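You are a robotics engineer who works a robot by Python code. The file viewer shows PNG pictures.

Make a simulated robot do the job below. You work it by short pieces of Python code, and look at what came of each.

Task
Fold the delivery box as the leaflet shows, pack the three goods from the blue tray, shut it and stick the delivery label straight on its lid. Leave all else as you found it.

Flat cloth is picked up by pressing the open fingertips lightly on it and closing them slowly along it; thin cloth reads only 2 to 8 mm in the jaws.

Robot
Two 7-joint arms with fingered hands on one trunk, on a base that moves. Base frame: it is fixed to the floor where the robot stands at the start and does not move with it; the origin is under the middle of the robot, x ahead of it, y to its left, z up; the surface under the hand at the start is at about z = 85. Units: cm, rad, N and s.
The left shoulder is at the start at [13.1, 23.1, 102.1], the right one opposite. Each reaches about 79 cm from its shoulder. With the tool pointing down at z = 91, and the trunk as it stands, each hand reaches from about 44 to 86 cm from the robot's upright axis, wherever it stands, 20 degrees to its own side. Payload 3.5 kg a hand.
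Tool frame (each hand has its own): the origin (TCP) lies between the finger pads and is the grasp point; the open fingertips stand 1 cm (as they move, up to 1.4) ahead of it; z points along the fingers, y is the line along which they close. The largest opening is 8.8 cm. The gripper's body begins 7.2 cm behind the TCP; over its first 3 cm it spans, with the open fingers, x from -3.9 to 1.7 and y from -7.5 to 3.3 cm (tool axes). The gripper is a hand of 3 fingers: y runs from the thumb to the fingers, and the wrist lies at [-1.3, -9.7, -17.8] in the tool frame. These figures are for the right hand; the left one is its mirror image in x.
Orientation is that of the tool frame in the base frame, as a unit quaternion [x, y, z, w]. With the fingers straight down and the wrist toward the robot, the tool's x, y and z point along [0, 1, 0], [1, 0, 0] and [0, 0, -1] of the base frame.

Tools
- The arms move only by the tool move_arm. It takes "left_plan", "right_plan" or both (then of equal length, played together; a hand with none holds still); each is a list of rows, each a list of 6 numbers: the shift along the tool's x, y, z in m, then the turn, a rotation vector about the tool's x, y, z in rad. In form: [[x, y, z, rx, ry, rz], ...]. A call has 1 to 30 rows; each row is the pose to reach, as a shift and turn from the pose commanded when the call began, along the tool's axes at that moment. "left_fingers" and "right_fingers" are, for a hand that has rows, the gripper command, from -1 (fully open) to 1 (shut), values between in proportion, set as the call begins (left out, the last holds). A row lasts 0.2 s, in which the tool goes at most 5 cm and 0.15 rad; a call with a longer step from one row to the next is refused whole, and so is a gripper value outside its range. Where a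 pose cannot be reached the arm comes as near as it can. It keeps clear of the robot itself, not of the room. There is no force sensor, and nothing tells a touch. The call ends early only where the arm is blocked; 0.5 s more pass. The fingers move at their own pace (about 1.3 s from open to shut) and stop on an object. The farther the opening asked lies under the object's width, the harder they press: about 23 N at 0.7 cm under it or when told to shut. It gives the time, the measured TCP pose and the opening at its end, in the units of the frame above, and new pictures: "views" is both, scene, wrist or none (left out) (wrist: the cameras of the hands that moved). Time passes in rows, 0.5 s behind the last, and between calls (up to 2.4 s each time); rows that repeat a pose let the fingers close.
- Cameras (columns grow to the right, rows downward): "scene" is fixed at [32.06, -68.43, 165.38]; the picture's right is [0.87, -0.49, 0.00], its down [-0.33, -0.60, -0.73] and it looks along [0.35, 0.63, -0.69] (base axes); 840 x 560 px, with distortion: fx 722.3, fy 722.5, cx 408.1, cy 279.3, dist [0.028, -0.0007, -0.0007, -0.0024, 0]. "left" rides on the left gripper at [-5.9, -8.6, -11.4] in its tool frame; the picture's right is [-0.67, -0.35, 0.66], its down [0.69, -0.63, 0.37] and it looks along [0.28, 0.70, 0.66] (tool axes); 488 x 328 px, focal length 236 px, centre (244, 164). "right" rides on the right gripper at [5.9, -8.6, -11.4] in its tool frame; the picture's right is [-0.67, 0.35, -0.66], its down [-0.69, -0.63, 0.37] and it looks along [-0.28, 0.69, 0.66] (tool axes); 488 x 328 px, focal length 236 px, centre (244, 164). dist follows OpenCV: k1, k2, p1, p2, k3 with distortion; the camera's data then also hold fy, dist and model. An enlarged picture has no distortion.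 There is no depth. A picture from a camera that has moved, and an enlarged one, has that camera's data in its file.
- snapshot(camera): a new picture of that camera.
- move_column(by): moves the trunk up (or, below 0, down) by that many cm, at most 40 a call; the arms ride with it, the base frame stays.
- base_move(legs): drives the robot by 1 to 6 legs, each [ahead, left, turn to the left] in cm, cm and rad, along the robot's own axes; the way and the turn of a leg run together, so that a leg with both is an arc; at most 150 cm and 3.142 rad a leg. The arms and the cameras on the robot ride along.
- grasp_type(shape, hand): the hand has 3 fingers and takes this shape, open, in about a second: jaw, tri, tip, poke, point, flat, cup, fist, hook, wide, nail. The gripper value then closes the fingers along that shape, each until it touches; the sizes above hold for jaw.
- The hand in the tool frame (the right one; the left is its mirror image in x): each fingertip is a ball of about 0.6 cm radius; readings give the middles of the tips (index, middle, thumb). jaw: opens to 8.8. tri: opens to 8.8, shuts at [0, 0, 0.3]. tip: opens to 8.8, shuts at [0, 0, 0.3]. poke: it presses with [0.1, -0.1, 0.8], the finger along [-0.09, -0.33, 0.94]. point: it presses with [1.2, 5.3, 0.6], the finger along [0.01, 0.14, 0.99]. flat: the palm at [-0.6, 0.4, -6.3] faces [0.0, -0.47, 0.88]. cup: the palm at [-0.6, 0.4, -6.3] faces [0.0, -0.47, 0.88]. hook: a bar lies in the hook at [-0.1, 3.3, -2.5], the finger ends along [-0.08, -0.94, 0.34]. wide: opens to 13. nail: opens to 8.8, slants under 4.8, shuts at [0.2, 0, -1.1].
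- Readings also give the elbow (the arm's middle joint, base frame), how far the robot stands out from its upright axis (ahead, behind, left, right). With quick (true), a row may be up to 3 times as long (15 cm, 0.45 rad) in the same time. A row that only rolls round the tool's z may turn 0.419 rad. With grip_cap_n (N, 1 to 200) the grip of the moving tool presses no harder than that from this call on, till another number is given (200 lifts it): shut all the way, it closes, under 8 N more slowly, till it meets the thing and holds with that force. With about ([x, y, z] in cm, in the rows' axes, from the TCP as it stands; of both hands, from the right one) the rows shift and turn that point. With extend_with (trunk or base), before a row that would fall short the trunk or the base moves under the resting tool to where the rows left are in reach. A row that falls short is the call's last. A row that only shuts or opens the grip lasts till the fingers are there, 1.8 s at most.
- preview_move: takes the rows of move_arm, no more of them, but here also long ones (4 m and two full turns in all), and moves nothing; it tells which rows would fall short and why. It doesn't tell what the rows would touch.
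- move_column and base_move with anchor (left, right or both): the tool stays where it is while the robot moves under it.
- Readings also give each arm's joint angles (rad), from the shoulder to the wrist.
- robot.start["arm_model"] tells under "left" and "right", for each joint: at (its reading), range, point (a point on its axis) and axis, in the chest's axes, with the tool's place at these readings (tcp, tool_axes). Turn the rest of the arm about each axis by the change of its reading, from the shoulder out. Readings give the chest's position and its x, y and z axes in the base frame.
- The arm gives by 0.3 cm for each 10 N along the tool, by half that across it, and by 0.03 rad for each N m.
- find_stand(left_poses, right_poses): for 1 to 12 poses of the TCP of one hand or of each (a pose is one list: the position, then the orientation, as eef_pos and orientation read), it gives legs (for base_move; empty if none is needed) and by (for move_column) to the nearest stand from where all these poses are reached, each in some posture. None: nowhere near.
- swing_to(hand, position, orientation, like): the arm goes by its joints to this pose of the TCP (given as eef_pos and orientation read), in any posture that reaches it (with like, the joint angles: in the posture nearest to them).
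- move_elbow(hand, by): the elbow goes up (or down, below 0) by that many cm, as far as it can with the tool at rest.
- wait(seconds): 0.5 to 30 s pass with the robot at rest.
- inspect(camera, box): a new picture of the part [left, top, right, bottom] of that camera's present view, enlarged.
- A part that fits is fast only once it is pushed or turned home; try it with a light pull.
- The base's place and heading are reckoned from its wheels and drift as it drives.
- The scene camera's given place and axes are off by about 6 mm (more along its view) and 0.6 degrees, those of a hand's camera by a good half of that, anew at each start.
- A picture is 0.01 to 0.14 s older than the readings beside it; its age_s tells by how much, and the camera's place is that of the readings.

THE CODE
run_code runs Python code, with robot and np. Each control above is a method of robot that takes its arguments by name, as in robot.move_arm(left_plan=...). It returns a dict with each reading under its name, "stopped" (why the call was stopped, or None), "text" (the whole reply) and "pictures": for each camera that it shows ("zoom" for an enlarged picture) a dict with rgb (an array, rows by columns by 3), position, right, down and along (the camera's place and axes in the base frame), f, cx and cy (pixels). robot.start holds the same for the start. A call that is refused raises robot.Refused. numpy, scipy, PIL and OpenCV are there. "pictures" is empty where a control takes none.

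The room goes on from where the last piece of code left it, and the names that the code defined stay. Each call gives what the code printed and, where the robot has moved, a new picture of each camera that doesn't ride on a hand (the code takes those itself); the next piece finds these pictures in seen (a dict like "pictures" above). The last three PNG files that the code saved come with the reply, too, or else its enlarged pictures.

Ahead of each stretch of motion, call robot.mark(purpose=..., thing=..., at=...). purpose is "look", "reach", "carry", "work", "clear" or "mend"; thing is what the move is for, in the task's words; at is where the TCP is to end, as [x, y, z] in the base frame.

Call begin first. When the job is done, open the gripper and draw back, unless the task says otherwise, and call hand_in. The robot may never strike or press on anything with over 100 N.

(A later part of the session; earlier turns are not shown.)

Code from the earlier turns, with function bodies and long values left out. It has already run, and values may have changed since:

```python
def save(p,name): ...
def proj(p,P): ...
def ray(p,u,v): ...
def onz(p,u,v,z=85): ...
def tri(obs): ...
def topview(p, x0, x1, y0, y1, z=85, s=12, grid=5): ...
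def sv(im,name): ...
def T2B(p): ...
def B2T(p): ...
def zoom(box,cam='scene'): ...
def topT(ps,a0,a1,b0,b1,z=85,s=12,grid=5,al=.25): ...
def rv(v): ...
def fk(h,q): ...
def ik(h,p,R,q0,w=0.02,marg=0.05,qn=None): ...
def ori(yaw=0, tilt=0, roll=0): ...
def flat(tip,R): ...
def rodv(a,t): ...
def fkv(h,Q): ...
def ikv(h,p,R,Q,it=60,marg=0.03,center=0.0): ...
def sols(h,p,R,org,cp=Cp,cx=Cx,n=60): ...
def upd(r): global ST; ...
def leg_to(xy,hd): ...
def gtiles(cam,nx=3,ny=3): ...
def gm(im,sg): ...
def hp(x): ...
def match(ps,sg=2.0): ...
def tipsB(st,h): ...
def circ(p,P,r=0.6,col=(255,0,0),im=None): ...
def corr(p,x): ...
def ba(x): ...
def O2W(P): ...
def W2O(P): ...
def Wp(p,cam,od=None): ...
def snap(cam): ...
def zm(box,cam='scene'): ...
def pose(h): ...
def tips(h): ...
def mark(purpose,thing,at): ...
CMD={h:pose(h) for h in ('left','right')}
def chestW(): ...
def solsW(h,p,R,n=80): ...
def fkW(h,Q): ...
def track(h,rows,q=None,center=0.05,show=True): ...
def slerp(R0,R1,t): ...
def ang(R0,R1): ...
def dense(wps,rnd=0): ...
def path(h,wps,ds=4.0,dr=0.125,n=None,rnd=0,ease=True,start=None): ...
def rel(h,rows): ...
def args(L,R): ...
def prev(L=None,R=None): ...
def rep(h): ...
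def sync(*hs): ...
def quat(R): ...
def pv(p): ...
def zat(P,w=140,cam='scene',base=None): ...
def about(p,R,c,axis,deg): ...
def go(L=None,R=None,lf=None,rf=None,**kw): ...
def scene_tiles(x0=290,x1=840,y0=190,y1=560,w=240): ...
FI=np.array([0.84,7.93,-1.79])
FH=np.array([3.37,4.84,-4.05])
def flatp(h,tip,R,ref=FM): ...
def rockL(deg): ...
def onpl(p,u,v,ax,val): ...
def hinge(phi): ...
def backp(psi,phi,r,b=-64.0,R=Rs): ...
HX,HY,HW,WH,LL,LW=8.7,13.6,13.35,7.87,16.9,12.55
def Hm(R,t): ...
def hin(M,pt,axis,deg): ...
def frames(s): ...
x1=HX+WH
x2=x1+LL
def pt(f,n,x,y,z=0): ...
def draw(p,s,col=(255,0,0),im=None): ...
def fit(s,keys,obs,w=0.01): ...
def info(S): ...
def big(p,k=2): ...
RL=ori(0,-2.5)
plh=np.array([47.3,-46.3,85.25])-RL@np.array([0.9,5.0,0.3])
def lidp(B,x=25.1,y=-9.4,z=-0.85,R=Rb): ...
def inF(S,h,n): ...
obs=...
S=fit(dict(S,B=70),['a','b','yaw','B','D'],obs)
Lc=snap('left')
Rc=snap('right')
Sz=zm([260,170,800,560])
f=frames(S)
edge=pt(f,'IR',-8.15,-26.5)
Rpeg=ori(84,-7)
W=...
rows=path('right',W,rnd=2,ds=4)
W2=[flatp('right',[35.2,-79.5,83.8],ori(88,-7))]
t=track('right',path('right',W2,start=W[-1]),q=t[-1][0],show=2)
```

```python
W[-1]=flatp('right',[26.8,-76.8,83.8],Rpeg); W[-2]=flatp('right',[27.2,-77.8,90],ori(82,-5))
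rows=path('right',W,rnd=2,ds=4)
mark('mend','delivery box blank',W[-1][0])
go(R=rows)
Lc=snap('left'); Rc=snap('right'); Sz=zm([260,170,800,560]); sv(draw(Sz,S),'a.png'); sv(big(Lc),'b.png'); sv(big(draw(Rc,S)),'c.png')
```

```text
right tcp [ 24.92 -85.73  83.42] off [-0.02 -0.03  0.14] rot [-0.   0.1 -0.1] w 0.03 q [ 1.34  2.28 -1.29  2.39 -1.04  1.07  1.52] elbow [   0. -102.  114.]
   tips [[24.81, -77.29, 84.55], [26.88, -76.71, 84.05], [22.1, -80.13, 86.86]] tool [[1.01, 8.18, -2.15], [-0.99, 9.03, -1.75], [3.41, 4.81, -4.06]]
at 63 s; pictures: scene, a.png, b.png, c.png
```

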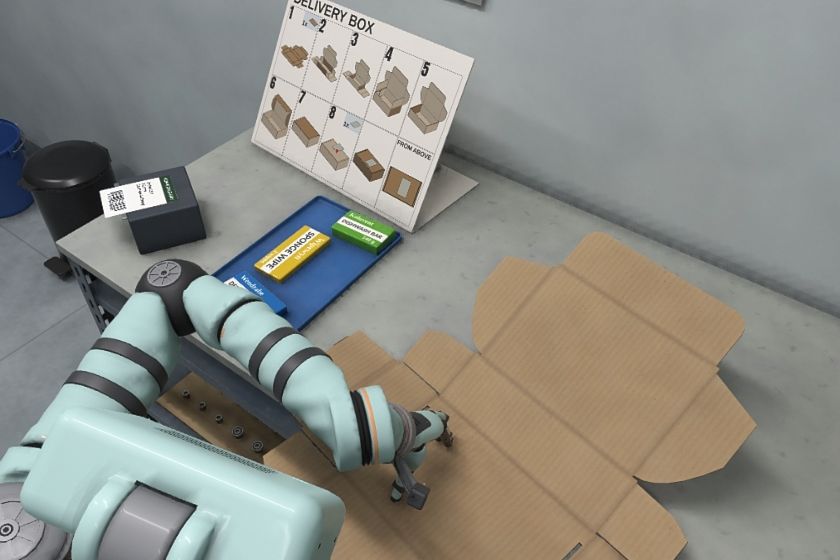

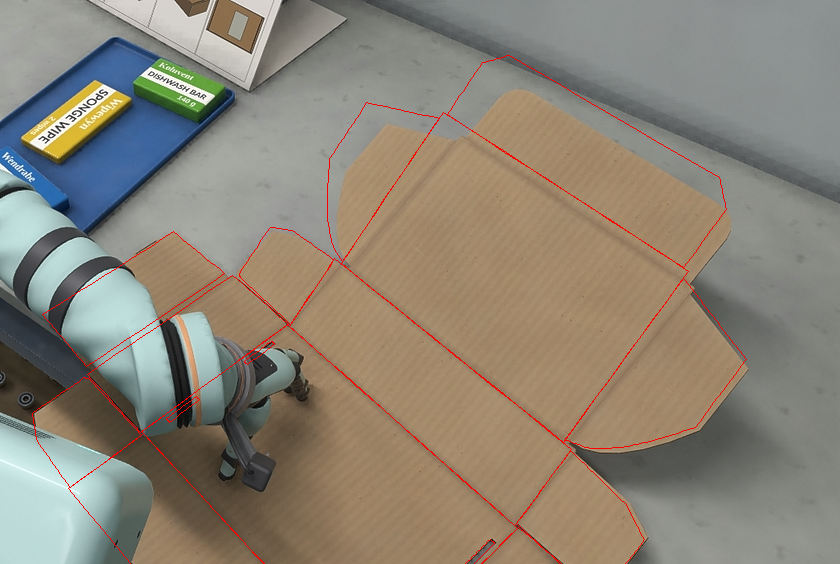

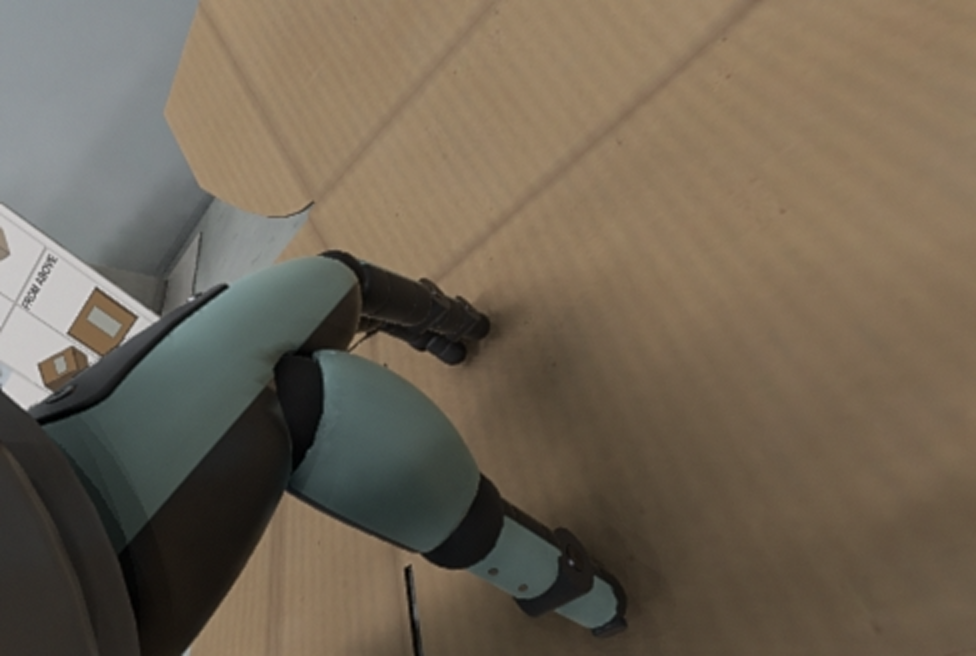

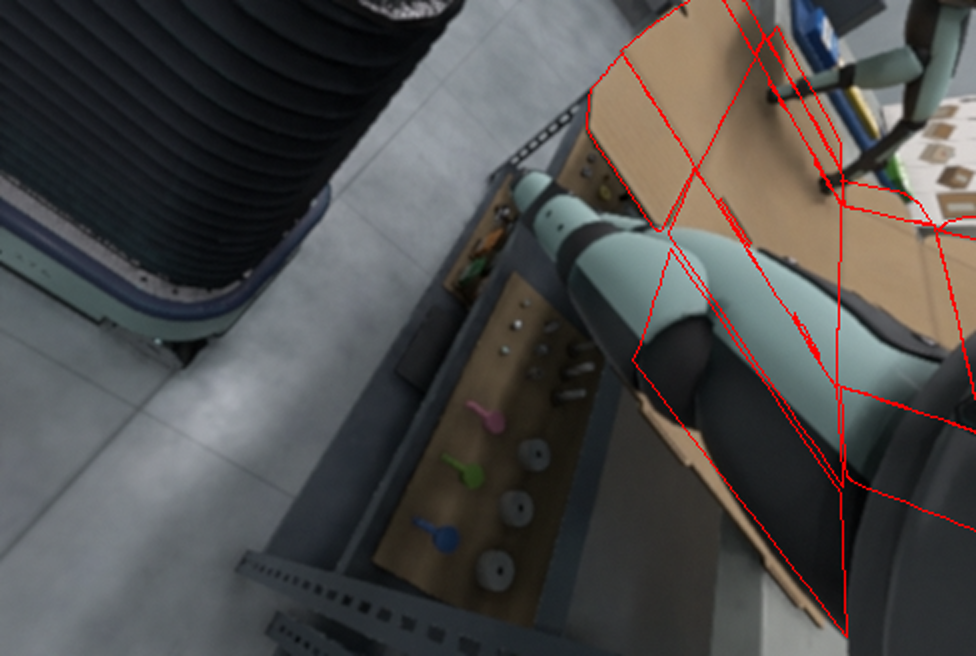

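```python
S['SR']=0
obs=[(Sz,'base',HX,HW,289,325),(Sz,'base',HX,-HW,517,526),(Sz,'D',x1,LW,346,264),(Sz,'D',x1,-LW,570,442),(Sz,'D',x2,LW,467,136),(Sz,'D',x2,-LW,696,287),
(Sz,'DR',30.3,-19.55,748,368),(Sz,'DL',30.3,19.55,385,123),(Sz,'SL',8.8,21.65,225,274),(Sz,'IL',8.05,30,175,232),(Sz,'BR',14.8,-21.5,648,538),
(Sz,'base',6.3,-12.97,492,541),(Lc,'base',-2.85,12.97,409/2,565/2),(Lc,'D',x1,LW,314/2,203/2),(Lc,'DL',30.3,19.55,165/2,115/2),(Lc,'DL',23.9,19.55,200/2,185/2)]
S=fit(dict(S,B=40,D=-10),['a','b','yaw','B','D','DL','BR'],obs)
# left finger eases to a light touch as the pivot
Lp=(plh+[0,-.2,.55],RL)
W2=[flatp('right',[28.2,-77,83.8],ori(84,-7)),flatp('right',[34.6,-79.3,83.8],ori(88,-7))]
rows=path('right',W2,ds=1.3)
mark('mend','delivery box blank',W2[-1][0])
go(L=[Lp],R=rows)
sv(topT(scene_tiles(),22,92,-90,-15,z=85.17,s=13),'a.png'); Lc=snap('left'); Rc=snap('right'); Sz=zm([260,170,800,560]); save(Sz,'b.png'); sv(np.hstack([Lc['rgb'],Rc['rgb']]),'c.png')
```

```text
{'a': 42.16, 'b': -53.85, 'yaw': -10.73, 'B': 30.43, 'D': -3.32, 'DL': 1.51, 'BR': -12.45} res mm [0.9 1.9 3.4 1.9 4.8 1.3 0.5 1.9 7.1 1.9 1.  1.3 0.8 0.8 1.6 0.5]
left tcp [ 42.24 -47.76  86.54] off [-0.08 -0.36  0.22] rot [ 0.1 -0.2  0. ] w 8.65 q [ 1.87  0.86 -1.25  2.15  1.75 -1.99  2.34] elbow [ 34. -18. 105.]
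   tips [[47.24, -48.31, 86.15], [47.19, -46.79, 85.92], [37.26, -47.74, 86.63]] tool [[-0.55, 5.01, 0.19], [0.97, 4.97, 0.42], [0.02, -4.98, 0.11]]
right tcp [ 33.29 -88.27  83.21] off [-0.07  0.03 -0.07] rot [-0.1  0.2 -0. ] w 0.03 q [ 1.31  2.01 -1.18  2.05 -1.14  1.28  1.43] elbow [   8. -103.  111.]
   tips [[32.58, -79.86, 84.34], [34.57, -79.28, 83.66], [30.08, -82.88, 86.66]] tool [[1.01, 8.18, -2.15], [-0.96, 8.91, -1.56], [3.41, 4.81, -4.06]]
at 65 s; pictures: scene, a.png, b.png, c.png
```

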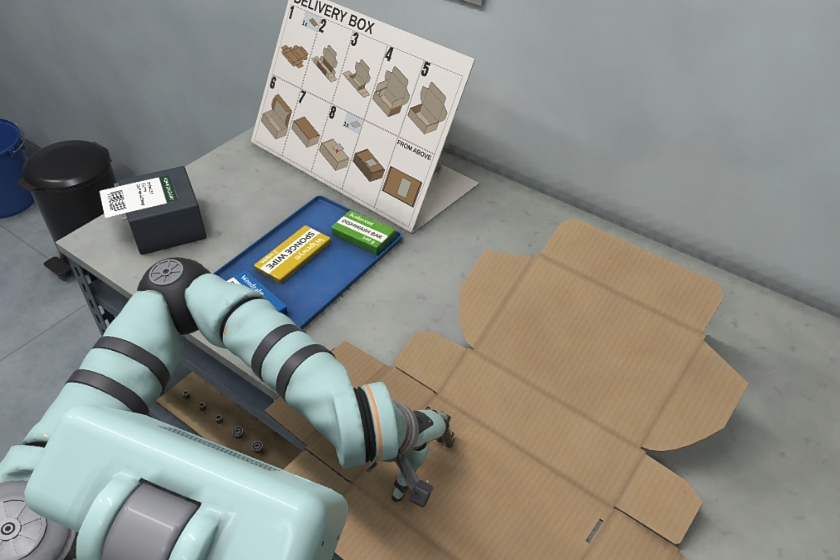

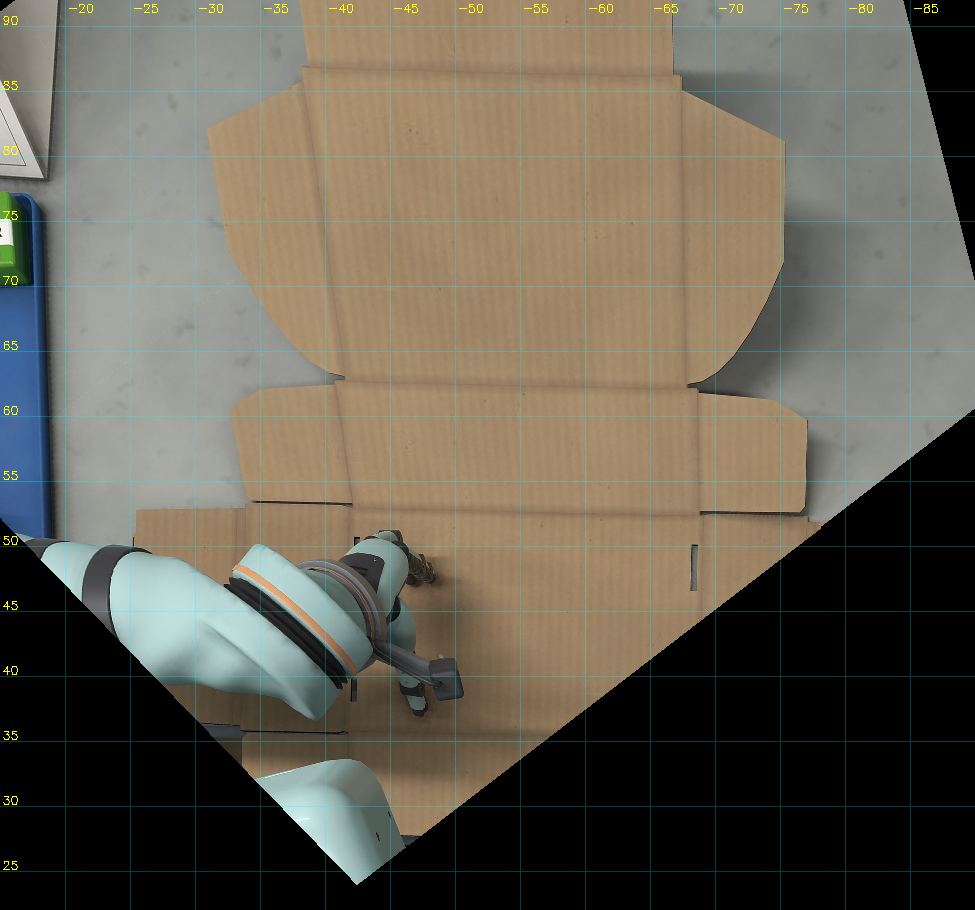

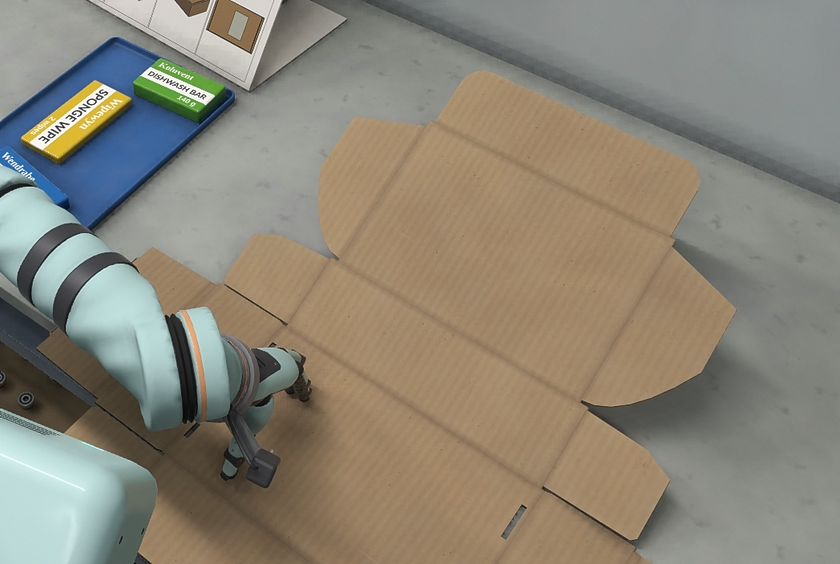

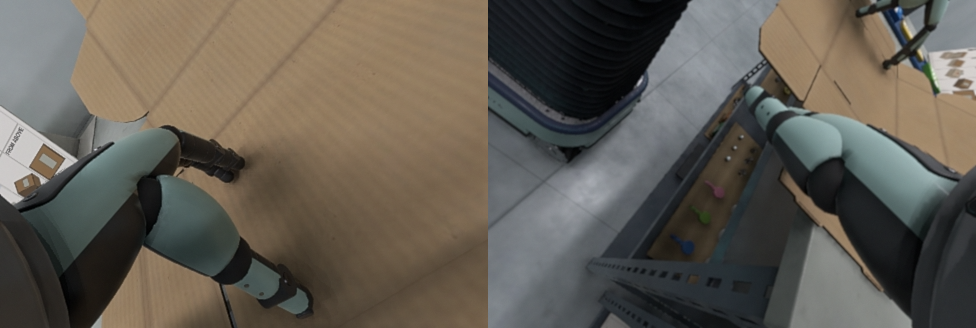

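```python
S.update(a=44.4,b=-55.6,yaw=0,B=30,D=-3,BR=0,BL=0,DL=0)
def flo(yaw,slope,roll=0): return ori(yaw,28.1-slope,roll)
Lhold=flatp('left',[45.6,-48.6,85.0],flo(-90,15))
Lpre=(Lhold[0]+[-1,0,6.5],Lhold[1])
WL=[(CMD['left'][0]+[0,0,2.5],RL),Lpre]
rowsL=path('left',WL,rnd=1.5); tL=track('left',rowsL+path('left',[Lhold],start=Lpre),show=3)
WR=[flatp('right',[35.8,-79.7,83.8],ori(88,-7)),flatp('right',[35,-81,89.5],flo(85,30)),flatp('right',[55,-81.5,90],flo(72,14)),flatp('right',[67.5,-78.3,87.3],flo(65,9))]
rowsR=path('right',WR[:1],ds=1.3,ease=False)+path('right',WR[1:],rnd=2,start=WR[0])
FH2=np.array([3.0,4.85,-4.03])
sched=np.array([(22,11.5,75,8),(40,11.5,78,6),(50,11.8,83,4),(60,12.5,88,3),(70,14,90,3),(80,15,90,3),(95,15,90,5),(110,15,90,10),(125,14.5,90,15),(148,13,90,17),(178,11,90,20)])
def overp(B):
    r,yw,sl=[np.interp(B,sched[:,0],sched[:,i]) for i in (1,2,3)]
    return flatp('right',pt(frames(dict(S,B=B,D=0)),'D',HX+r,-9.4,-0.85),flo(yw+S['yaw'],sl),FH2)
rr=rowsR+path('right',[overp(22)],start=WR[-1])+[overp(b) for b in range(28,179,10)]
tR=track('right',rr,show=2); prev(L=rowsL,R=rowsR)
```

```text
0 [ 1.91  0.9  -1.24  2.13  1.78 -1.95  2.26] err 0.00 elbow [ 33. -17. 106.] wrist [ 33. -46. 107.]
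3 [ 1.71  1.04 -1.07  2.21  1.61 -1.66  1.73] err 0.00 elbow [ 31. -12. 103.] wrist [ 34. -40. 106.]
6 [ 1.53  1.15 -0.91  2.19  1.61 -1.34  1.12] err 0.00 elbow [ 28.  -8. 100.] wrist [ 36. -35. 105.]
9 [ 1.38  1.2  -0.8   2.09  1.85 -1.15  0.46] err 0.00 elbow [26. -6. 99.] wrist [ 39. -31. 104.]
12 [ 1.29  1.16 -0.68  1.93  2.22 -1.25 -0.12] err 0.00 elbow [25. -6. 96.] wrist [ 43. -28. 103.]
15 [ 1.21  1.08 -0.62  1.83  2.33 -1.38 -0.33] err 0.00 elbow [26. -7. 94.] wrist [ 45. -27. 101.]
17 [ 1.12  1.01 -0.61  1.78  2.25 -1.37 -0.4 ] err 0.00 elbow [25. -8. 91.] wrist [ 46. -27.  97.]
0 [ 1.31  1.95 -1.16  1.99 -1.17  1.31  1.42] err 0.00 elbow [   9. -104.  110.] wrist [ 36. -96. 102.]
2 [ 1.34  2.01 -1.13  1.88 -1.01  1.41  1.34] err 0.00 elbow [   8. -104.  111.] wrist [  36. -100.  106.]
4 [ 1.35  1.77 -1.12  1.6  -0.99  1.41  1.36] err 0.00 elbow [  14. -104.  107.] wrist [  42. -101.  104.]
6 [ 1.39  1.53 -1.11  1.27 -0.99  1.44  1.35] err 0.00 elbow [  19. -102.  103.] wrist [  48. -102.  101.]
8 [ 1.47  1.27 -1.13  0.94 -1.02  1.45  1.33] err 0.00 elbow [ 26. -98. 100.] wrist [  54. -101.   98.]
10 [ 1.56  1.03 -1.16  0.54 -1.05  1.54  1.22] err 0.00 elbow [ 30. -92.  99.] wrist [ 58. -99.  96.]
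12 [ 1.58  0.97 -1.16  0.59 -1.06  1.48  1.28] err 0.00 elbow [ 31. -90.  99.] wrist [ 60. -94.  97.]
14 [ 1.64  0.83 -1.17  0.53 -1.08  1.47  1.29] err 0.00 elbow [ 33. -87.  98.] wrist [ 62. -88.  97.]
16 [ 1.71  0.68 -1.19  0.34 -1.1   1.54  1.22] err 0.00 elbow [ 35. -82.  99.] wrist [ 63. -84.  97.]
18 [ 1.7   0.78 -1.17  0.53 -1.08  1.52  1.29] err 0.00 elbow [ 34. -85. 100.] wrist [ 63. -84.  99.]
20 [ 1.79  0.69 -1.22  0.31 -1.12  1.85  1.02] err 0.00 elbow [ 35. -81. 101.] wrist [ 64. -84. 102.]
22 [ 1.77  0.92 -1.16  0.75 -1.07  1.7   1.25] err 0.00 elbow [ 33. -88. 103.] wrist [ 61. -84. 106.]
24 [ 1.71  1.14 -1.12  1.19 -1.04  1.5   1.5 ] err 0.00 elbow [ 29. -93. 104.] wrist [ 56. -84. 107.]
26 [ 1.69  1.29 -1.13  1.5  -1.08  1.38  1.67] err 0.00 elbow [ 26. -97. 105.] wrist [ 51. -83. 108.]
28 [ 1.63  1.37 -1.15  1.69 -1.1   1.26  1.75] err 0.00 elbow [ 24. -99. 104.] wrist [ 48. -82. 105.]
30 [ 1.56  1.39 -1.18  1.78 -1.12  1.16  1.78] err 0.00 elbow [ 24. -99. 103.] wrist [ 46. -82. 102.]
32 [ 1.51  1.36 -1.22  1.77 -1.16  1.1   1.77] err 0.00 elbow [ 24. -99. 102.] wrist [ 46. -81.  98.]
every row is in reach
left fingertips at the last pose, as now bent (base frame): [[57.7, -24.5, 88.9], [59.0, -24.0, 88.7], [54.4, -15.3, 86.8]]
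right fingertips at the last pose, as now bent (base frame): [[91.0, -46.2, 87.6], [92.9, -45.4, 87.3], [88.4, -49.9, 88.2]]
at 65 s; pictures: scene
```

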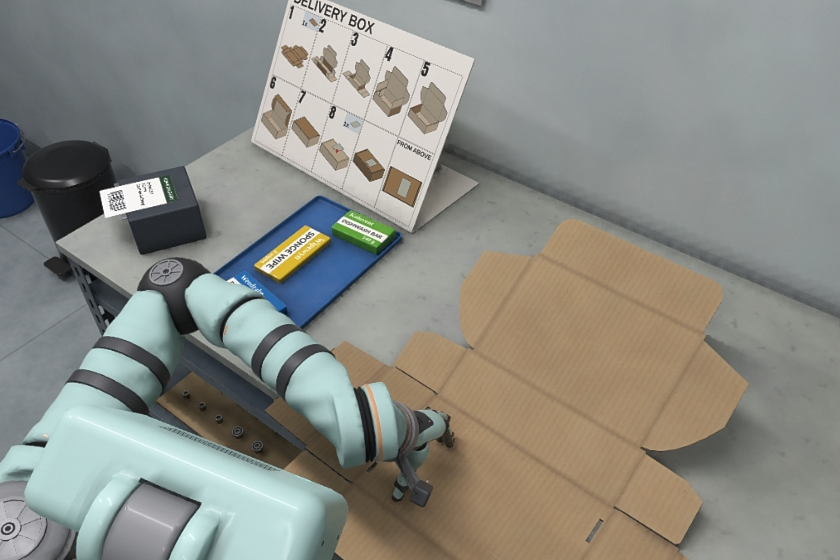

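```python
Lup=(np.array([40.,-40,100]),ori(-15,0))
rowsL=path('left',[(CMD['left'][0]+[0,0,4],RL),Lup],rnd=2); tL=track('left',rowsL,show=10); q0=tL[-1][0]
Lpre=(Lhold[0]+[-1,2,11],Lhold[1])
cp,cx=chestW()
Q,e,_=ikv('left',cx.T@(Lpre[0]-cp),cx.T@Lpre[1],np.array([[1.7,1.3,-1.2,1.8,-1.1,1.1,2.0]]),it=30); qL=Q[0]; print(qL,e)
Qs=np.linspace(q0,qL,11); P,R,pts=fkW('left',Qs); print(np.round(np.c_[P,pts[:,5],pts[:,3],R[:,:,2]*10]))
track('left',path('left',[Lhold],start=Lpre),q=qL,show=3);
```

```text
0 [ 1.91  0.89 -1.25  2.13  1.79 -1.96  2.29] err 0.00 elbow [ 33. -17. 106.] wrist [ 33. -46. 106.]
5 [ 2.03  1.28 -1.04  2.22  2.05 -1.8   1.74] err 0.00 elbow [ 26.  -9. 112.] wrist [ 31. -36. 118.]
[ 1.703  1.374 -1.166  1.828 -1.07   1.16   1.918] [0.]
[[ 40. -40. 100.  31. -36. 118.  26.  -9. 112.  -0.  -0. -10.]
 [ 45. -43. 102.  33. -36. 117.  26.  -8. 111.   2.  -2. -10.]
 [ 48. -45. 106.  34. -35. 116.  26.  -8. 111.   3.  -4.  -8.]
 [ 51. -46. 109.  36. -34. 116.  25.  -8. 110.   4.  -6.  -7.]
 [ 51. -48. 112.  37. -33. 115.  25.  -7. 109.   4.  -7.  -6.]
 [ 50. -48. 114.  39. -32. 114.  25.  -7. 109.   4.  -8.  -5.]
 [ 48. -49. 113.  40. -30. 113.  25.  -7. 108.   3.  -8.  -5.]
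 [ 47. -49. 109.  42. -29. 111.  25.  -6. 107.   2.  -8.  -6.]
 [ 45. -47. 104.  43. -28. 110.  25.  -6. 107.   1.  -7.  -7.]
 [ 44. -44.  98.  44. -26. 109.  24.  -6. 106.   1.  -5.  -9.]
 [ 44. -38.  92.  45. -25. 108.  24.  -5. 106.   0.  -2. -10.]]
0 [ 1.67  1.35 -1.18  1.83 -1.08  1.11  1.91] err 0.00 elbow [ 24.  -5. 105.] wrist [ 45. -25. 105.]
3 [ 1.54  1.24 -1.25  1.8  -1.11  0.94  1.87] err 0.00 elbow [ 26.  -7. 101.] wrist [ 46. -27.  97.]
at 65 s; pictures: none, as the robot has not moved
```

```python
mark('mend','delivery box blank',WR[0][0])
go(R=path('right',WR[:1],ds=0.7,ease=False))
mark('reach','back wall of the delivery box',WR[-1][0])
go(L=path('left',[(CMD['left'][0]+[0,0,4],RL),Lup],rnd=2),R=path('right',WR[1:],rnd=2))
mark('reach','base of the delivery box',Lpre[0])
def swing(h,P,q):
    r=upd(robot.swing_to(hand=h,position=pv(P[0]),orientation=quat(P[1]),like=[float(v) for v in q])); CMD[h]=P; print(r['stopped']); rep(h)
swing('left',Lpre,qL)
r=upd(robot.grasp_type(shape='flat',hand='left')); rep('left')
sv(topT(scene_tiles(),22,92,-90,-15,z=85.17,s=13),'a.png'); Lc=snap('left'); Rc=snap('right'); Sz=zm([260,170,800,560]); sv(draw(Sz,S),'b.png'); sv(np.hstack([draw(Lc,S),draw(Rc,S)]),'c.png')
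```

```text
right tcp [ 34.61 -88.67  83.3 ] off [0.04 0.03 0.02] rot [-0.1  0.1 -0. ] w 0.03 q [ 1.31  1.97 -1.17  2.   -1.16  1.31  1.42] elbow [   9. -104.  110.]
   tips [[33.9, -80.26, 84.43], [35.79, -79.4, 83.96], [31.39, -83.28, 86.74]] tool [[1.01, 8.18, -2.15], [-0.85, 9.15, -1.8], [3.41, 4.81, -4.06]]
left tcp [ 39.8  -40.19 100.16] off [-0.2  -0.19  0.16] rot [ 0.1 -0.1  0. ] w 8.65 q [ 1.95  1.24 -0.9   2.23  2.11 -1.94  1.83] elbow [ 27.  -9. 110.]
   tips [[44.5, -42.01, 99.98], [44.85, -40.53, 99.75], [35.0, -38.88, 100.04]] tool [[-0.55, 5.01, 0.19], [0.97, 4.97, 0.42], [0.02, -4.98, 0.11]]
right tcp [ 63.42 -85.1   82.62] off [ 0.09 -0.04 -0.23] rot [-0.  -0.1  0.1] w 0.03 q [ 1.57  1.08 -1.22  0.63 -0.97  1.49  1.25] elbow [ 30. -93.  99.]
   tips [[65.46, -78.3, 87.33], [67.58, -78.15, 87.32], [61.67, -80.75, 88.03]] tool [[1.01, 8.18, -2.15], [-0.85, 9.15, -1.8], [3.41, 4.81, -4.06]]
None
left tcp [ 43.82 -38.3   92.4 ] off [ 0.14 -0.01 -0.  ] rot [ 0.2  0.1 -0.2] w 8.64 q [ 1.71  1.38 -1.17  1.85 -1.08  1.15  1.94] elbow [ 24.  -5. 106.]
   tips [[43.26, -43.22, 93.33], [44.78, -43.24, 93.09], [43.85, -33.47, 91.18]] tool [[-0.55, 5.01, 0.19], [0.97, 4.97, 0.42], [0.02, -4.98, 0.11]]
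left tcp [ 43.67 -38.21  92.38] off [-0.01  0.07 -0.02] rot [ 0.   0.1 -0.2] w 0.03 q [ 1.7   1.38 -1.16  1.85 -1.07  1.15  1.93] elbow [ 24.  -5. 106.]
   tips [[42.77, -45.46, 95.8], [44.59, -46.25, 95.6], [39.47, -41.45, 96.84]] tool [[-0.89, 7.83, -1.69], [0.93, 8.55, -1.32], [-4.2, 4.17, -3.6]]
at 74 s; pictures: scene, a.png, b.png, c.png
```

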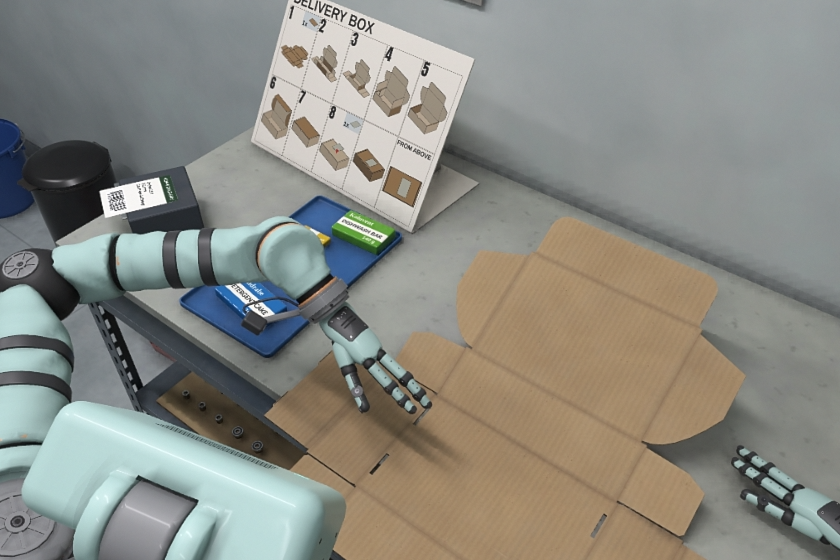

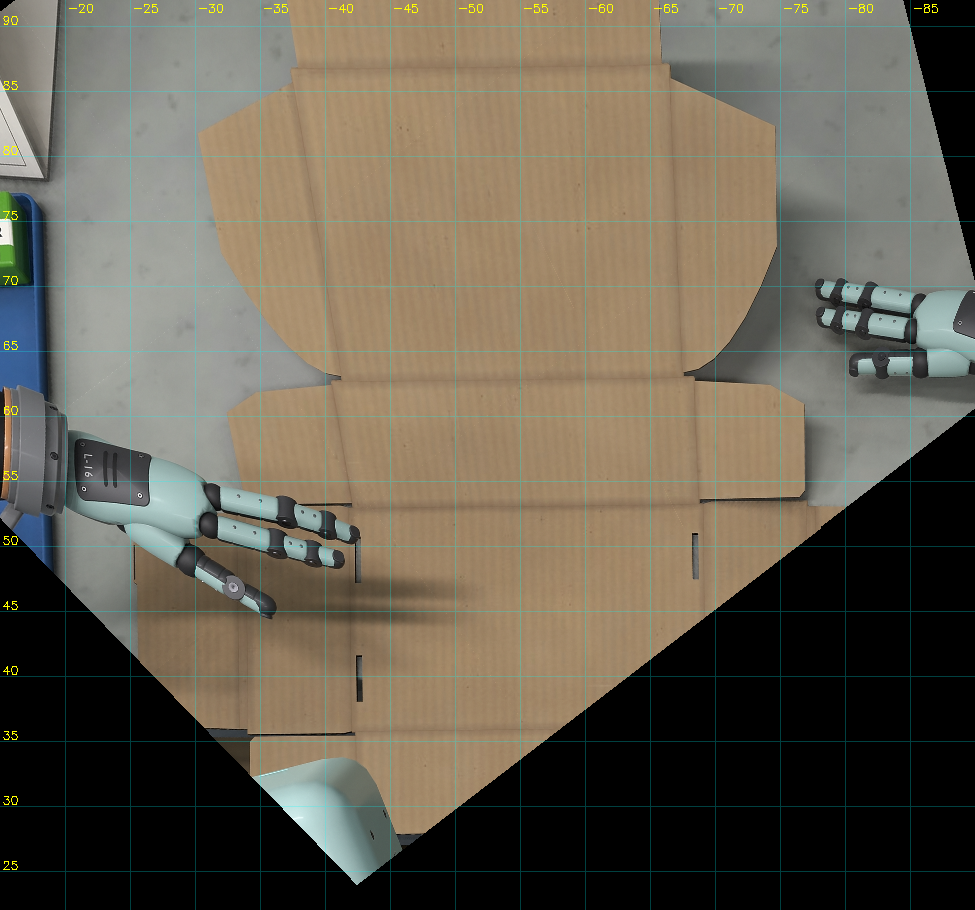

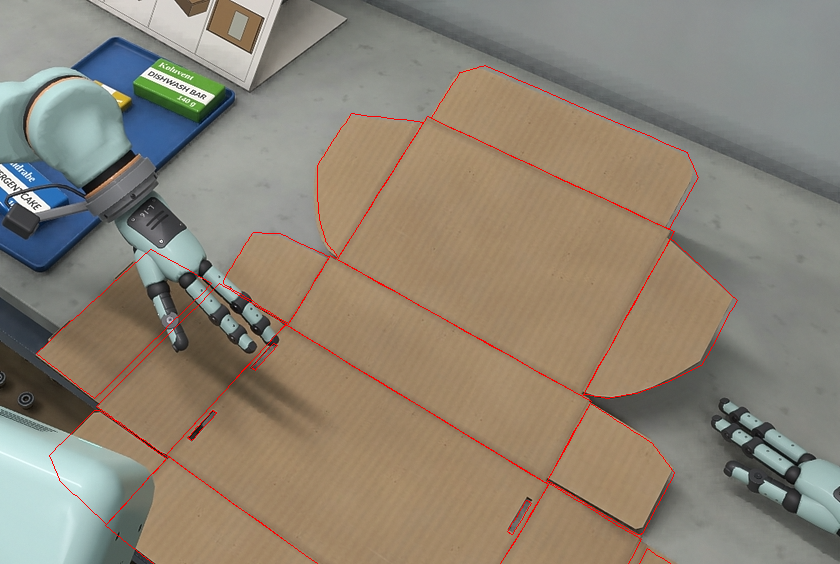

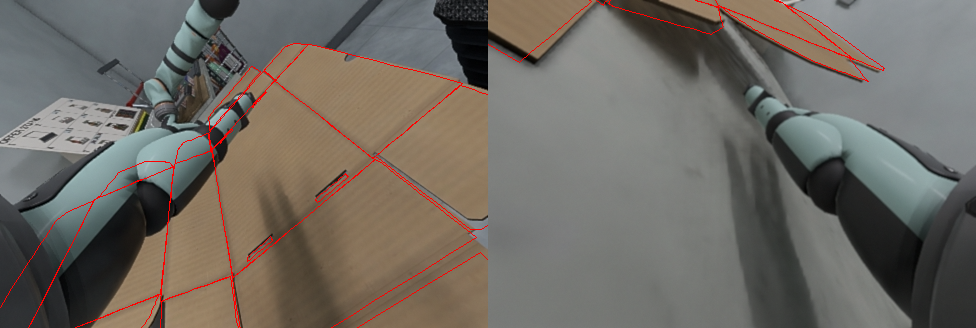

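```python
S.update(a=44.4,b=-55.5,yaw=0.3)
Lhold=flatp('left',[45.8,-48.6,84.3],flo(-90,17))
rowsL=path('left',[(Lhold[0]+[0,0,2.2],Lhold[1])],ds=3)+[(Lhold[0]+[0,0,d],Lhold[1]) for d in (1.2,.5,0)]
rowsR=path('right',[overp(22)],ds=2.2)
mark('reach','back wall of the delivery box',rowsR[-1][0])
go(L=rowsL,R=rowsR)
rows=[overp(b) for b in (27,33,40,47,54,61,68,75,82,89,95,100)]
mark('work','back wall of the delivery box',overp(148)[0])
go(R=rows); rep('left')
Sz=zm([260,170,800,560]); sv(draw(Sz,dict(S,B=100,D=0)),'a.png')
```

```text
left tcp [ 44.94 -40.21  81.61] off [ 0.06 -0.04  0.62] rot [-2.2 -0.3  0.1] w 0.03 q [ 1.52  1.24 -1.23  1.8  -1.13  0.95  1.88] elbow [ 26.  -6. 101.]
   tips [[43.96, -47.7, 85.67], [45.84, -48.72, 85.58], [41.52, -43.94, 86.62]] tool [[-0.98, 8.22, -2.24], [0.9, 9.2, -1.9], [-3.41, 4.78, -4.03]]
right tcp [ 66.14 -68.87  83.27] off [-0.09 -0.24  0.03] rot [-0.2 -0.  -0.3] w 0.03 q [ 1.7   0.73 -1.25  0.44 -1.02  1.48  1.26] elbow [ 34. -83.  99.]
   tips [[66.96, -61.89, 88.08], [69.02, -61.37, 88.09], [63.65, -64.95, 88.72]] tool [[1.01, 8.18, -2.15], [-0.85, 9.15, -1.8], [3.41, 4.81, -4.06]]
right tcp [ 54.18 -67.84  94.58] off [-0.21  0.05  0.01] rot [ 0.3  0.3 -0. ] w 0.03 q [ 1.73  1.18 -1.18  1.26 -0.98  1.45  1.51] elbow [ 29. -94. 104.]
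   tips [[53.16, -61.04, 99.61], [55.02, -60.0, 99.63], [50.79, -64.89, 100.15]] tool [[1.01, 8.18, -2.15], [-0.85, 9.15, -1.8], [3.41, 4.81, -4.06]]
left tcp [ 45.12 -40.32  81.84] off [ 0.24 -0.15  0.85] rot [-2.5 -0.3 -0. ] w 0.03 q [ 1.52  1.24 -1.23  1.8  -1.12  0.95  1.88] elbow [ 26.  -6. 101.]
   tips [[44.13, -47.67, 85.69], [46.0, -48.68, 85.7], [41.69, -44.01, 86.87]] tool [[-0.97, 8.06, -2.01], [0.9, 9.04, -1.77], [-3.41, 4.78, -4.03]]
at 80 s; pictures: scene, a.png
```

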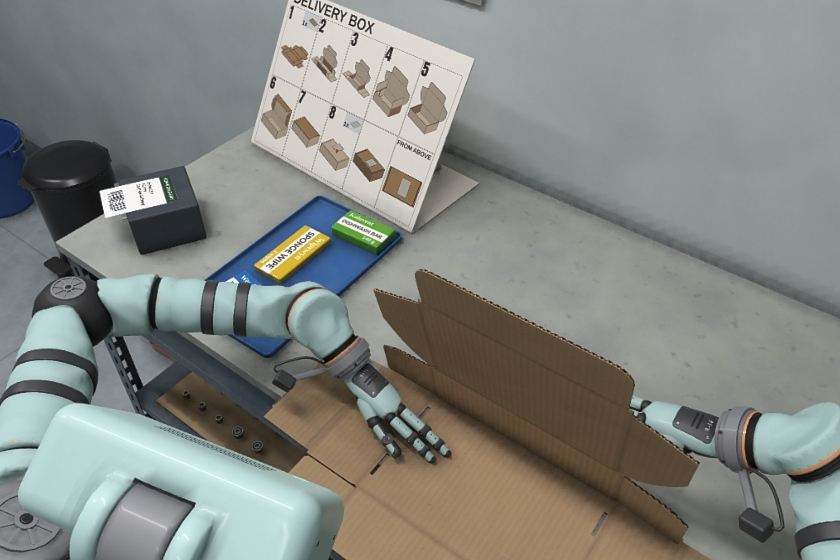

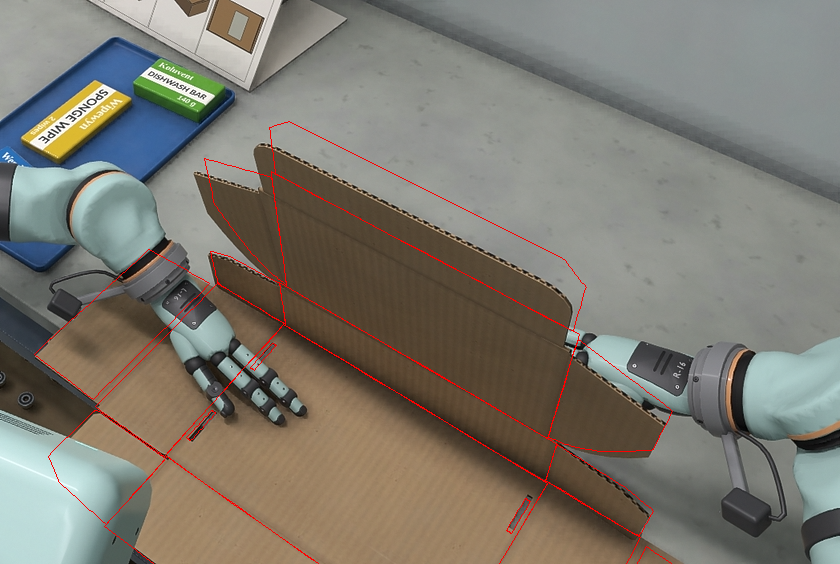

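```python
rows=[overp(b) for b in (105,112,119,126,133,139,144)]
go(R=rows); rep('left')
Sz=zm([200,170,740,560]); Lc=snap('left'); Rc=snap('right'); sv(draw(Sz,dict(S,B=148,D=0)),'a.png'); sv(big(draw(Lc,dict(S,B=148,D=0))),'b.png'); sv(big(draw(Rc,dict(S,B=148,D=0))),'c.png')
```

```text
right tcp [ 45.75 -68.97  89.  ] off [-0.19 -0.13  0.26] rot [0.6 0.4 0. ] w 0.03 q [ 1.64  1.4  -1.21  1.74 -1.05  1.21  1.74] elbow [ 23. -99. 105.]
   tips [[44.73, -61.43, 92.81], [46.58, -60.4, 92.66], [42.27, -65.22, 94.1]] tool [[1.01, 8.18, -2.15], [-0.85, 9.15, -1.8], [3.5, 4.75, -4.18]]
left tcp [ 45.09 -40.36  81.87] off [ 0.21 -0.19  0.88] rot [-2.5 -0.3 -0. ] w 8.07 q [ 1.52  1.24 -1.23  1.8  -1.12  0.95  1.88] elbow [ 26.  -6. 101.]
   tips [[44.02, -47.64, 85.74], [46.03, -48.54, 85.64], [41.65, -44.05, 86.9]] tool [[-1.04, 7.99, -2.05], [0.96, 8.84, -1.73], [-3.41, 4.78, -4.03]]
at 82 s; pictures: scene, a.png, b.png, c.png
```

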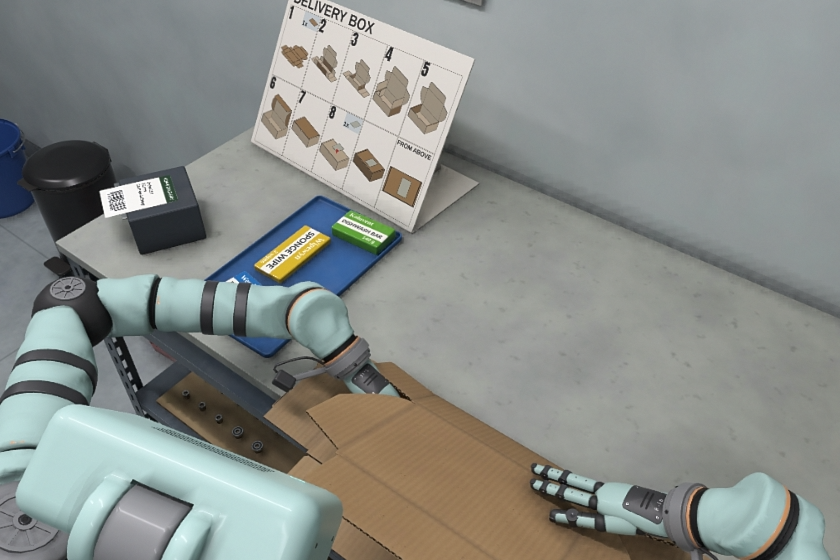

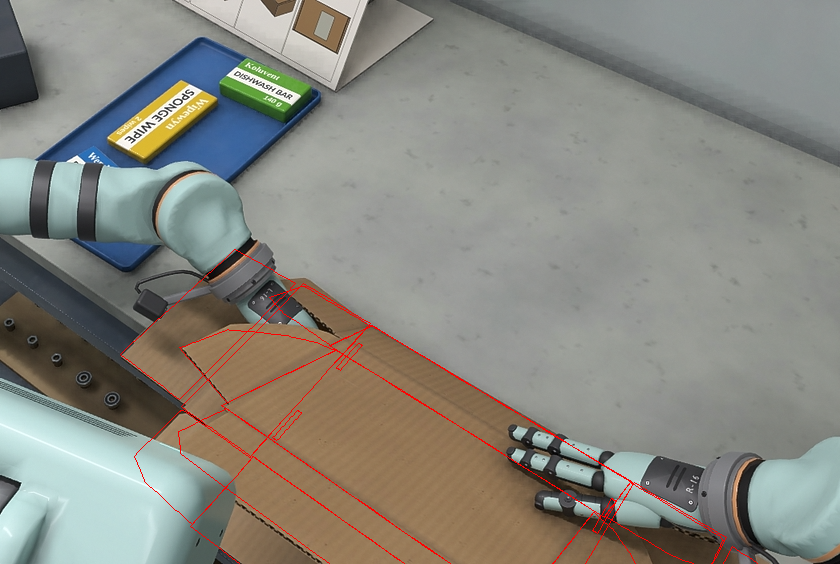

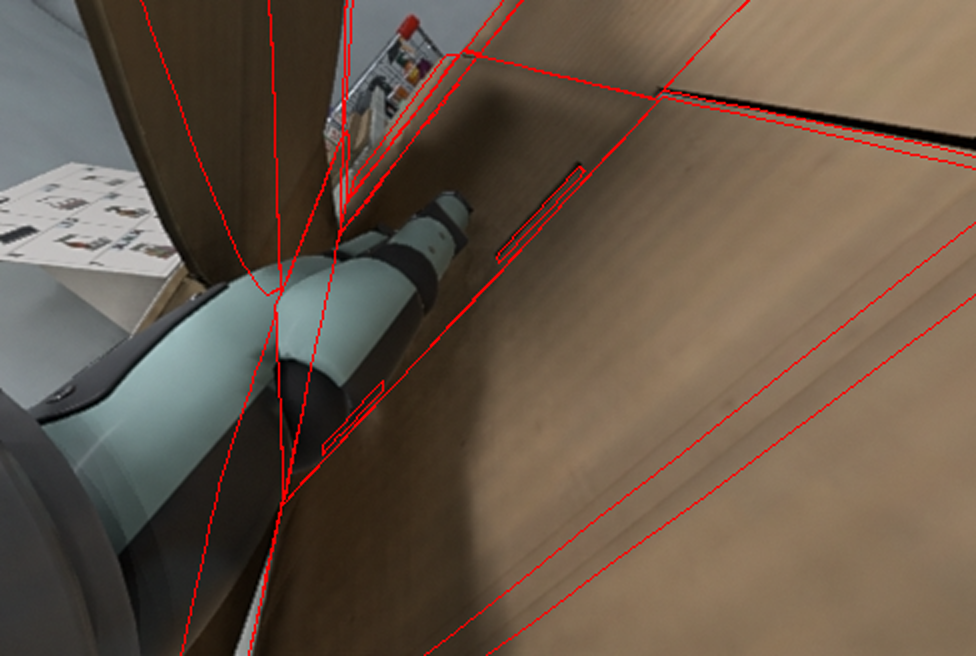

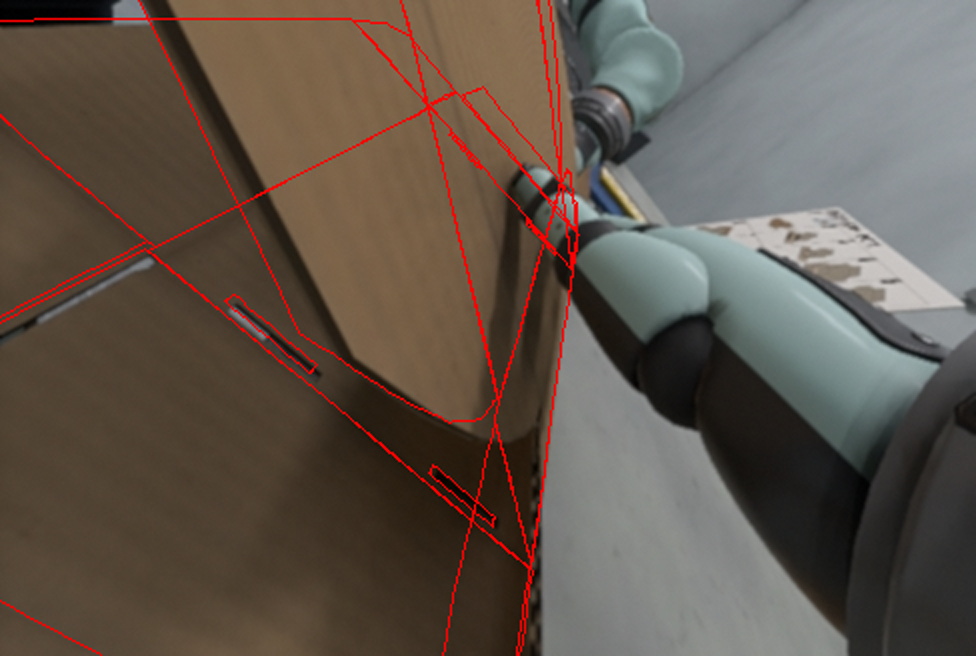

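```python
za=zat([42,-42,91],190); save(za,'a.png'); zb=zm([170,120,330,300],'right'); save(zb,'b.png'); zc=zm([50,60,230,200],'left'); save(zc,'c.png')
for B,D in ((148,0),(140,10),(132,22)):
    f=frames(dict(S,B=B,D=D)); print(B,D,[np.round(proj(za,pt(f,*q))).tolist() for q in (('D',x1,LW),('D',x2,LW),('DL',30.3,19.55),('BL',14.8,21.5))],np.round(proj(zb,pt(f,'D',x1,-LW))))
```

```text
148 0 [[542.0, 234.0], [192.0, 402.0], [63.0, 228.0], [338.0, 74.0]] [243. 147.]
140 10 [[556.0, 201.0], [200.0, 384.0], [72.0, 207.0], [347.0, 50.0]] [273. 148.]
132 22 [[572.0, 168.0], [206.0, 384.0], [80.0, 201.0], [359.0, 25.0]] [304. 153.]
at 82 s; pictures: a.png, b.png, c.png
```

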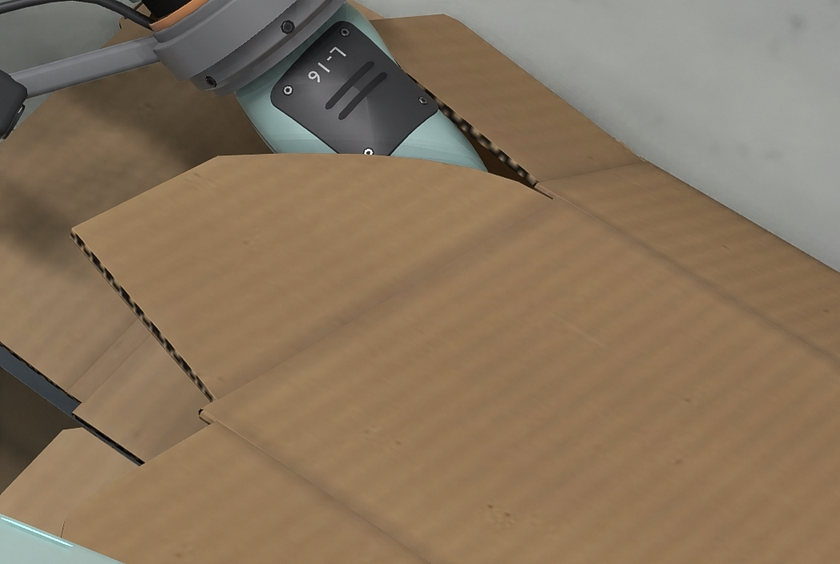

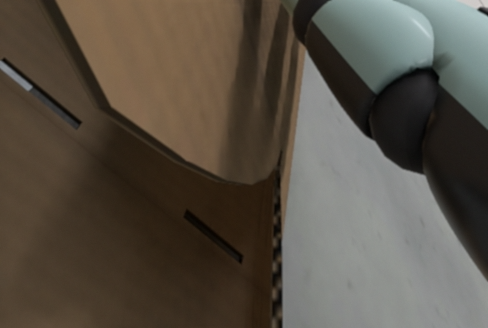

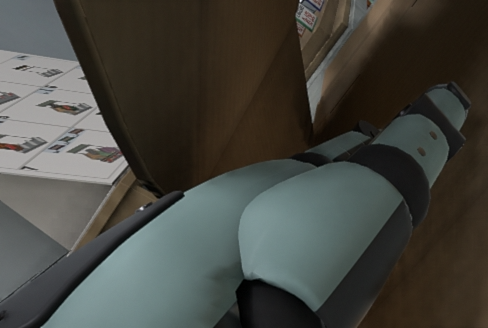

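```python
FMr=np.array([-0.9,9.05,-1.75])
def wallp(B,r=6.9,z=-0.8,y=-5.0):
    return flatp('right',pt(frames(dict(S,B=B,D=0)),'B',HX+r,y,z),flo(90.3,24,min(180-B+3,40)),FMr)
mid=flatp('right',[47.6,-60.4,91.5],flo(90,20,18),FMr)
rows=path('right',[mid,wallp(142)],ds=0.8,dr=0.1)
t=track('right',rows+[wallp(b) for b in (150,160,170,177)],show=3)
for p,R in rows: print(np.round((np.linalg.inv(frames(dict(S,B=139,D=0))['B'])@np.c_[p+np.array([FI,FMr,FH])@R.T,np.ones(3)].T).T[:,[0,2]],1).tolist())
Lh2=flatp('left',[49.5,-31.3,84.4],flo(-90,25))
WL=[flatp('left',[45.3,-48.0,85.95],flo(-90,15)),flatp('left',[44.5,-33,86.3],flo(-90,15)),flatp('left',[49.3,-31.3,86.6],flo(-90,25))]
rowsL=path('left',WL,ds=2.5,rnd=0.6)+[(Lh2[0]+[0,0,d],Lh2[1]) for d in (1.2,.5,0)]
track('left',rowsL,show=4);
```

```text
0 [ 1.65  1.36 -1.23  1.67 -1.07  1.27  1.73] err 0.00 elbow [ 24. -98. 105.] wrist [ 48. -82. 104.]
3 [ 1.72  1.24 -1.31  1.47 -1.09  1.56  1.73] err 0.00 elbow [ 27. -95. 105.] wrist [ 52. -81. 104.]
6 [ 1.77  1.09 -1.4   1.22 -1.12  1.87  1.65] err 0.00 elbow [ 30. -92. 104.] wrist [ 56. -81. 102.]
9 [ 1.76  1.1  -1.42  1.24 -1.13  1.86  1.65] err 0.00 elbow [ 30. -92. 104.] wrist [ 56. -80. 101.]
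12 [ 1.64  1.31 -1.31  1.68 -1.18  1.27  1.78] err 0.00 elbow [ 25. -97. 104.] wrist [ 48. -80. 101.]
[[19.2, -0.0], [17.9, -1.2], [22.2, 0.3]]
[[19.0, -0.1], [17.6, -1.2], [22.0, -0.2]]
[[18.8, -0.3], [17.3, -1.2], [21.9, -0.6]]
[[18.6, -0.4], [17.0, -1.2], [21.6, -1.0]]
[[18.3, -0.4], [16.7, -1.0], [21.3, -1.4]]
[[18.0, -0.4], [16.4, -0.9], [20.9, -1.7]]
[[17.8, -0.4], [16.0, -0.7], [20.5, -2.0]]
[[17.5, -0.4], [15.7, -0.5], [20.1, -2.3]]
[[17.4, -0.4], [15.6, -0.4], [19.9, -2.4]]
0 [ 1.52  1.25 -1.23  1.79 -1.12  0.97  1.86] err 0.00 elbow [ 25.  -6. 101.] wrist [ 46. -26.  97.]
4 [ 1.41  1.45 -1.17  1.74 -1.    1.16  1.54] err 0.00 elbow [ 21.  -2. 103.] wrist [ 45. -16.  98.]
8 [ 1.52  1.44 -1.21  1.49 -1.17  1.45  1.39] err 0.00 elbow [ 22.  -3. 104.] wrist [ 49. -12. 101.]
12 [ 1.51  1.39 -1.23  1.44 -1.21  1.45  1.37] err 0.00 elbow [ 22.  -4. 103.] wrist [ 50. -12. 100.]
at 82 s; pictures: none, as the robot has not moved
```

```python
mark('work','back wall of the delivery box',wallp(177)[0])
go(R=rows)
mark('reach','side flap of the delivery box',Lh2[0])
go(L=path('left',WL,ds=2.5,rnd=0.6)+[(Lh2[0]+[0,0,d],Lh2[1]) for d in (1.2,.5,0)])
Sz=zm([200,170,740,560]); Lc=snap('left'); Rc=snap('right'); sv(draw(Sz,dict(S,B=140,D=5)),'a.png'); sv(np.hstack([draw(Lc,dict(S,B=140,D=5)),draw(Rc,dict(S,B=140,D=5))]),'b.png')
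```

```text
right tcp [ 45.84 -69.35  89.03] off [-0.16  0.05  0.24] rot [ 0.5 -0.2  0.2] w 8.05 q [ 1.78  1.06 -1.43  1.15 -1.13  2.    1.63] elbow [ 31. -91. 104.]
   tips [[46.69, -61.49, 91.7], [48.11, -60.45, 90.62], [45.97, -65.02, 94.51]] tool [[0.96, 8.04, -2.01], [-0.84, 9.06, -2.02], [3.35, 4.67, -3.96]]
left tcp [ 48.68 -22.46  82.85] off [0.1  0.03 0.55] rot [-1.2 -0.1 -0.2] w 0.0 q [ 1.5   1.42 -1.2   1.46 -1.19  1.46  1.37] elbow [ 22.  -3. 103.]
   tips [[47.68, -30.67, 85.9], [49.58, -31.74, 85.74], [45.25, -26.91, 87.23]] tool [[-0.97, 8.42, -2.42], [0.93, 9.47, -2.18], [-3.41, 4.78, -4.03]]
at 87 s; pictures: scene, a.png, b.png
```

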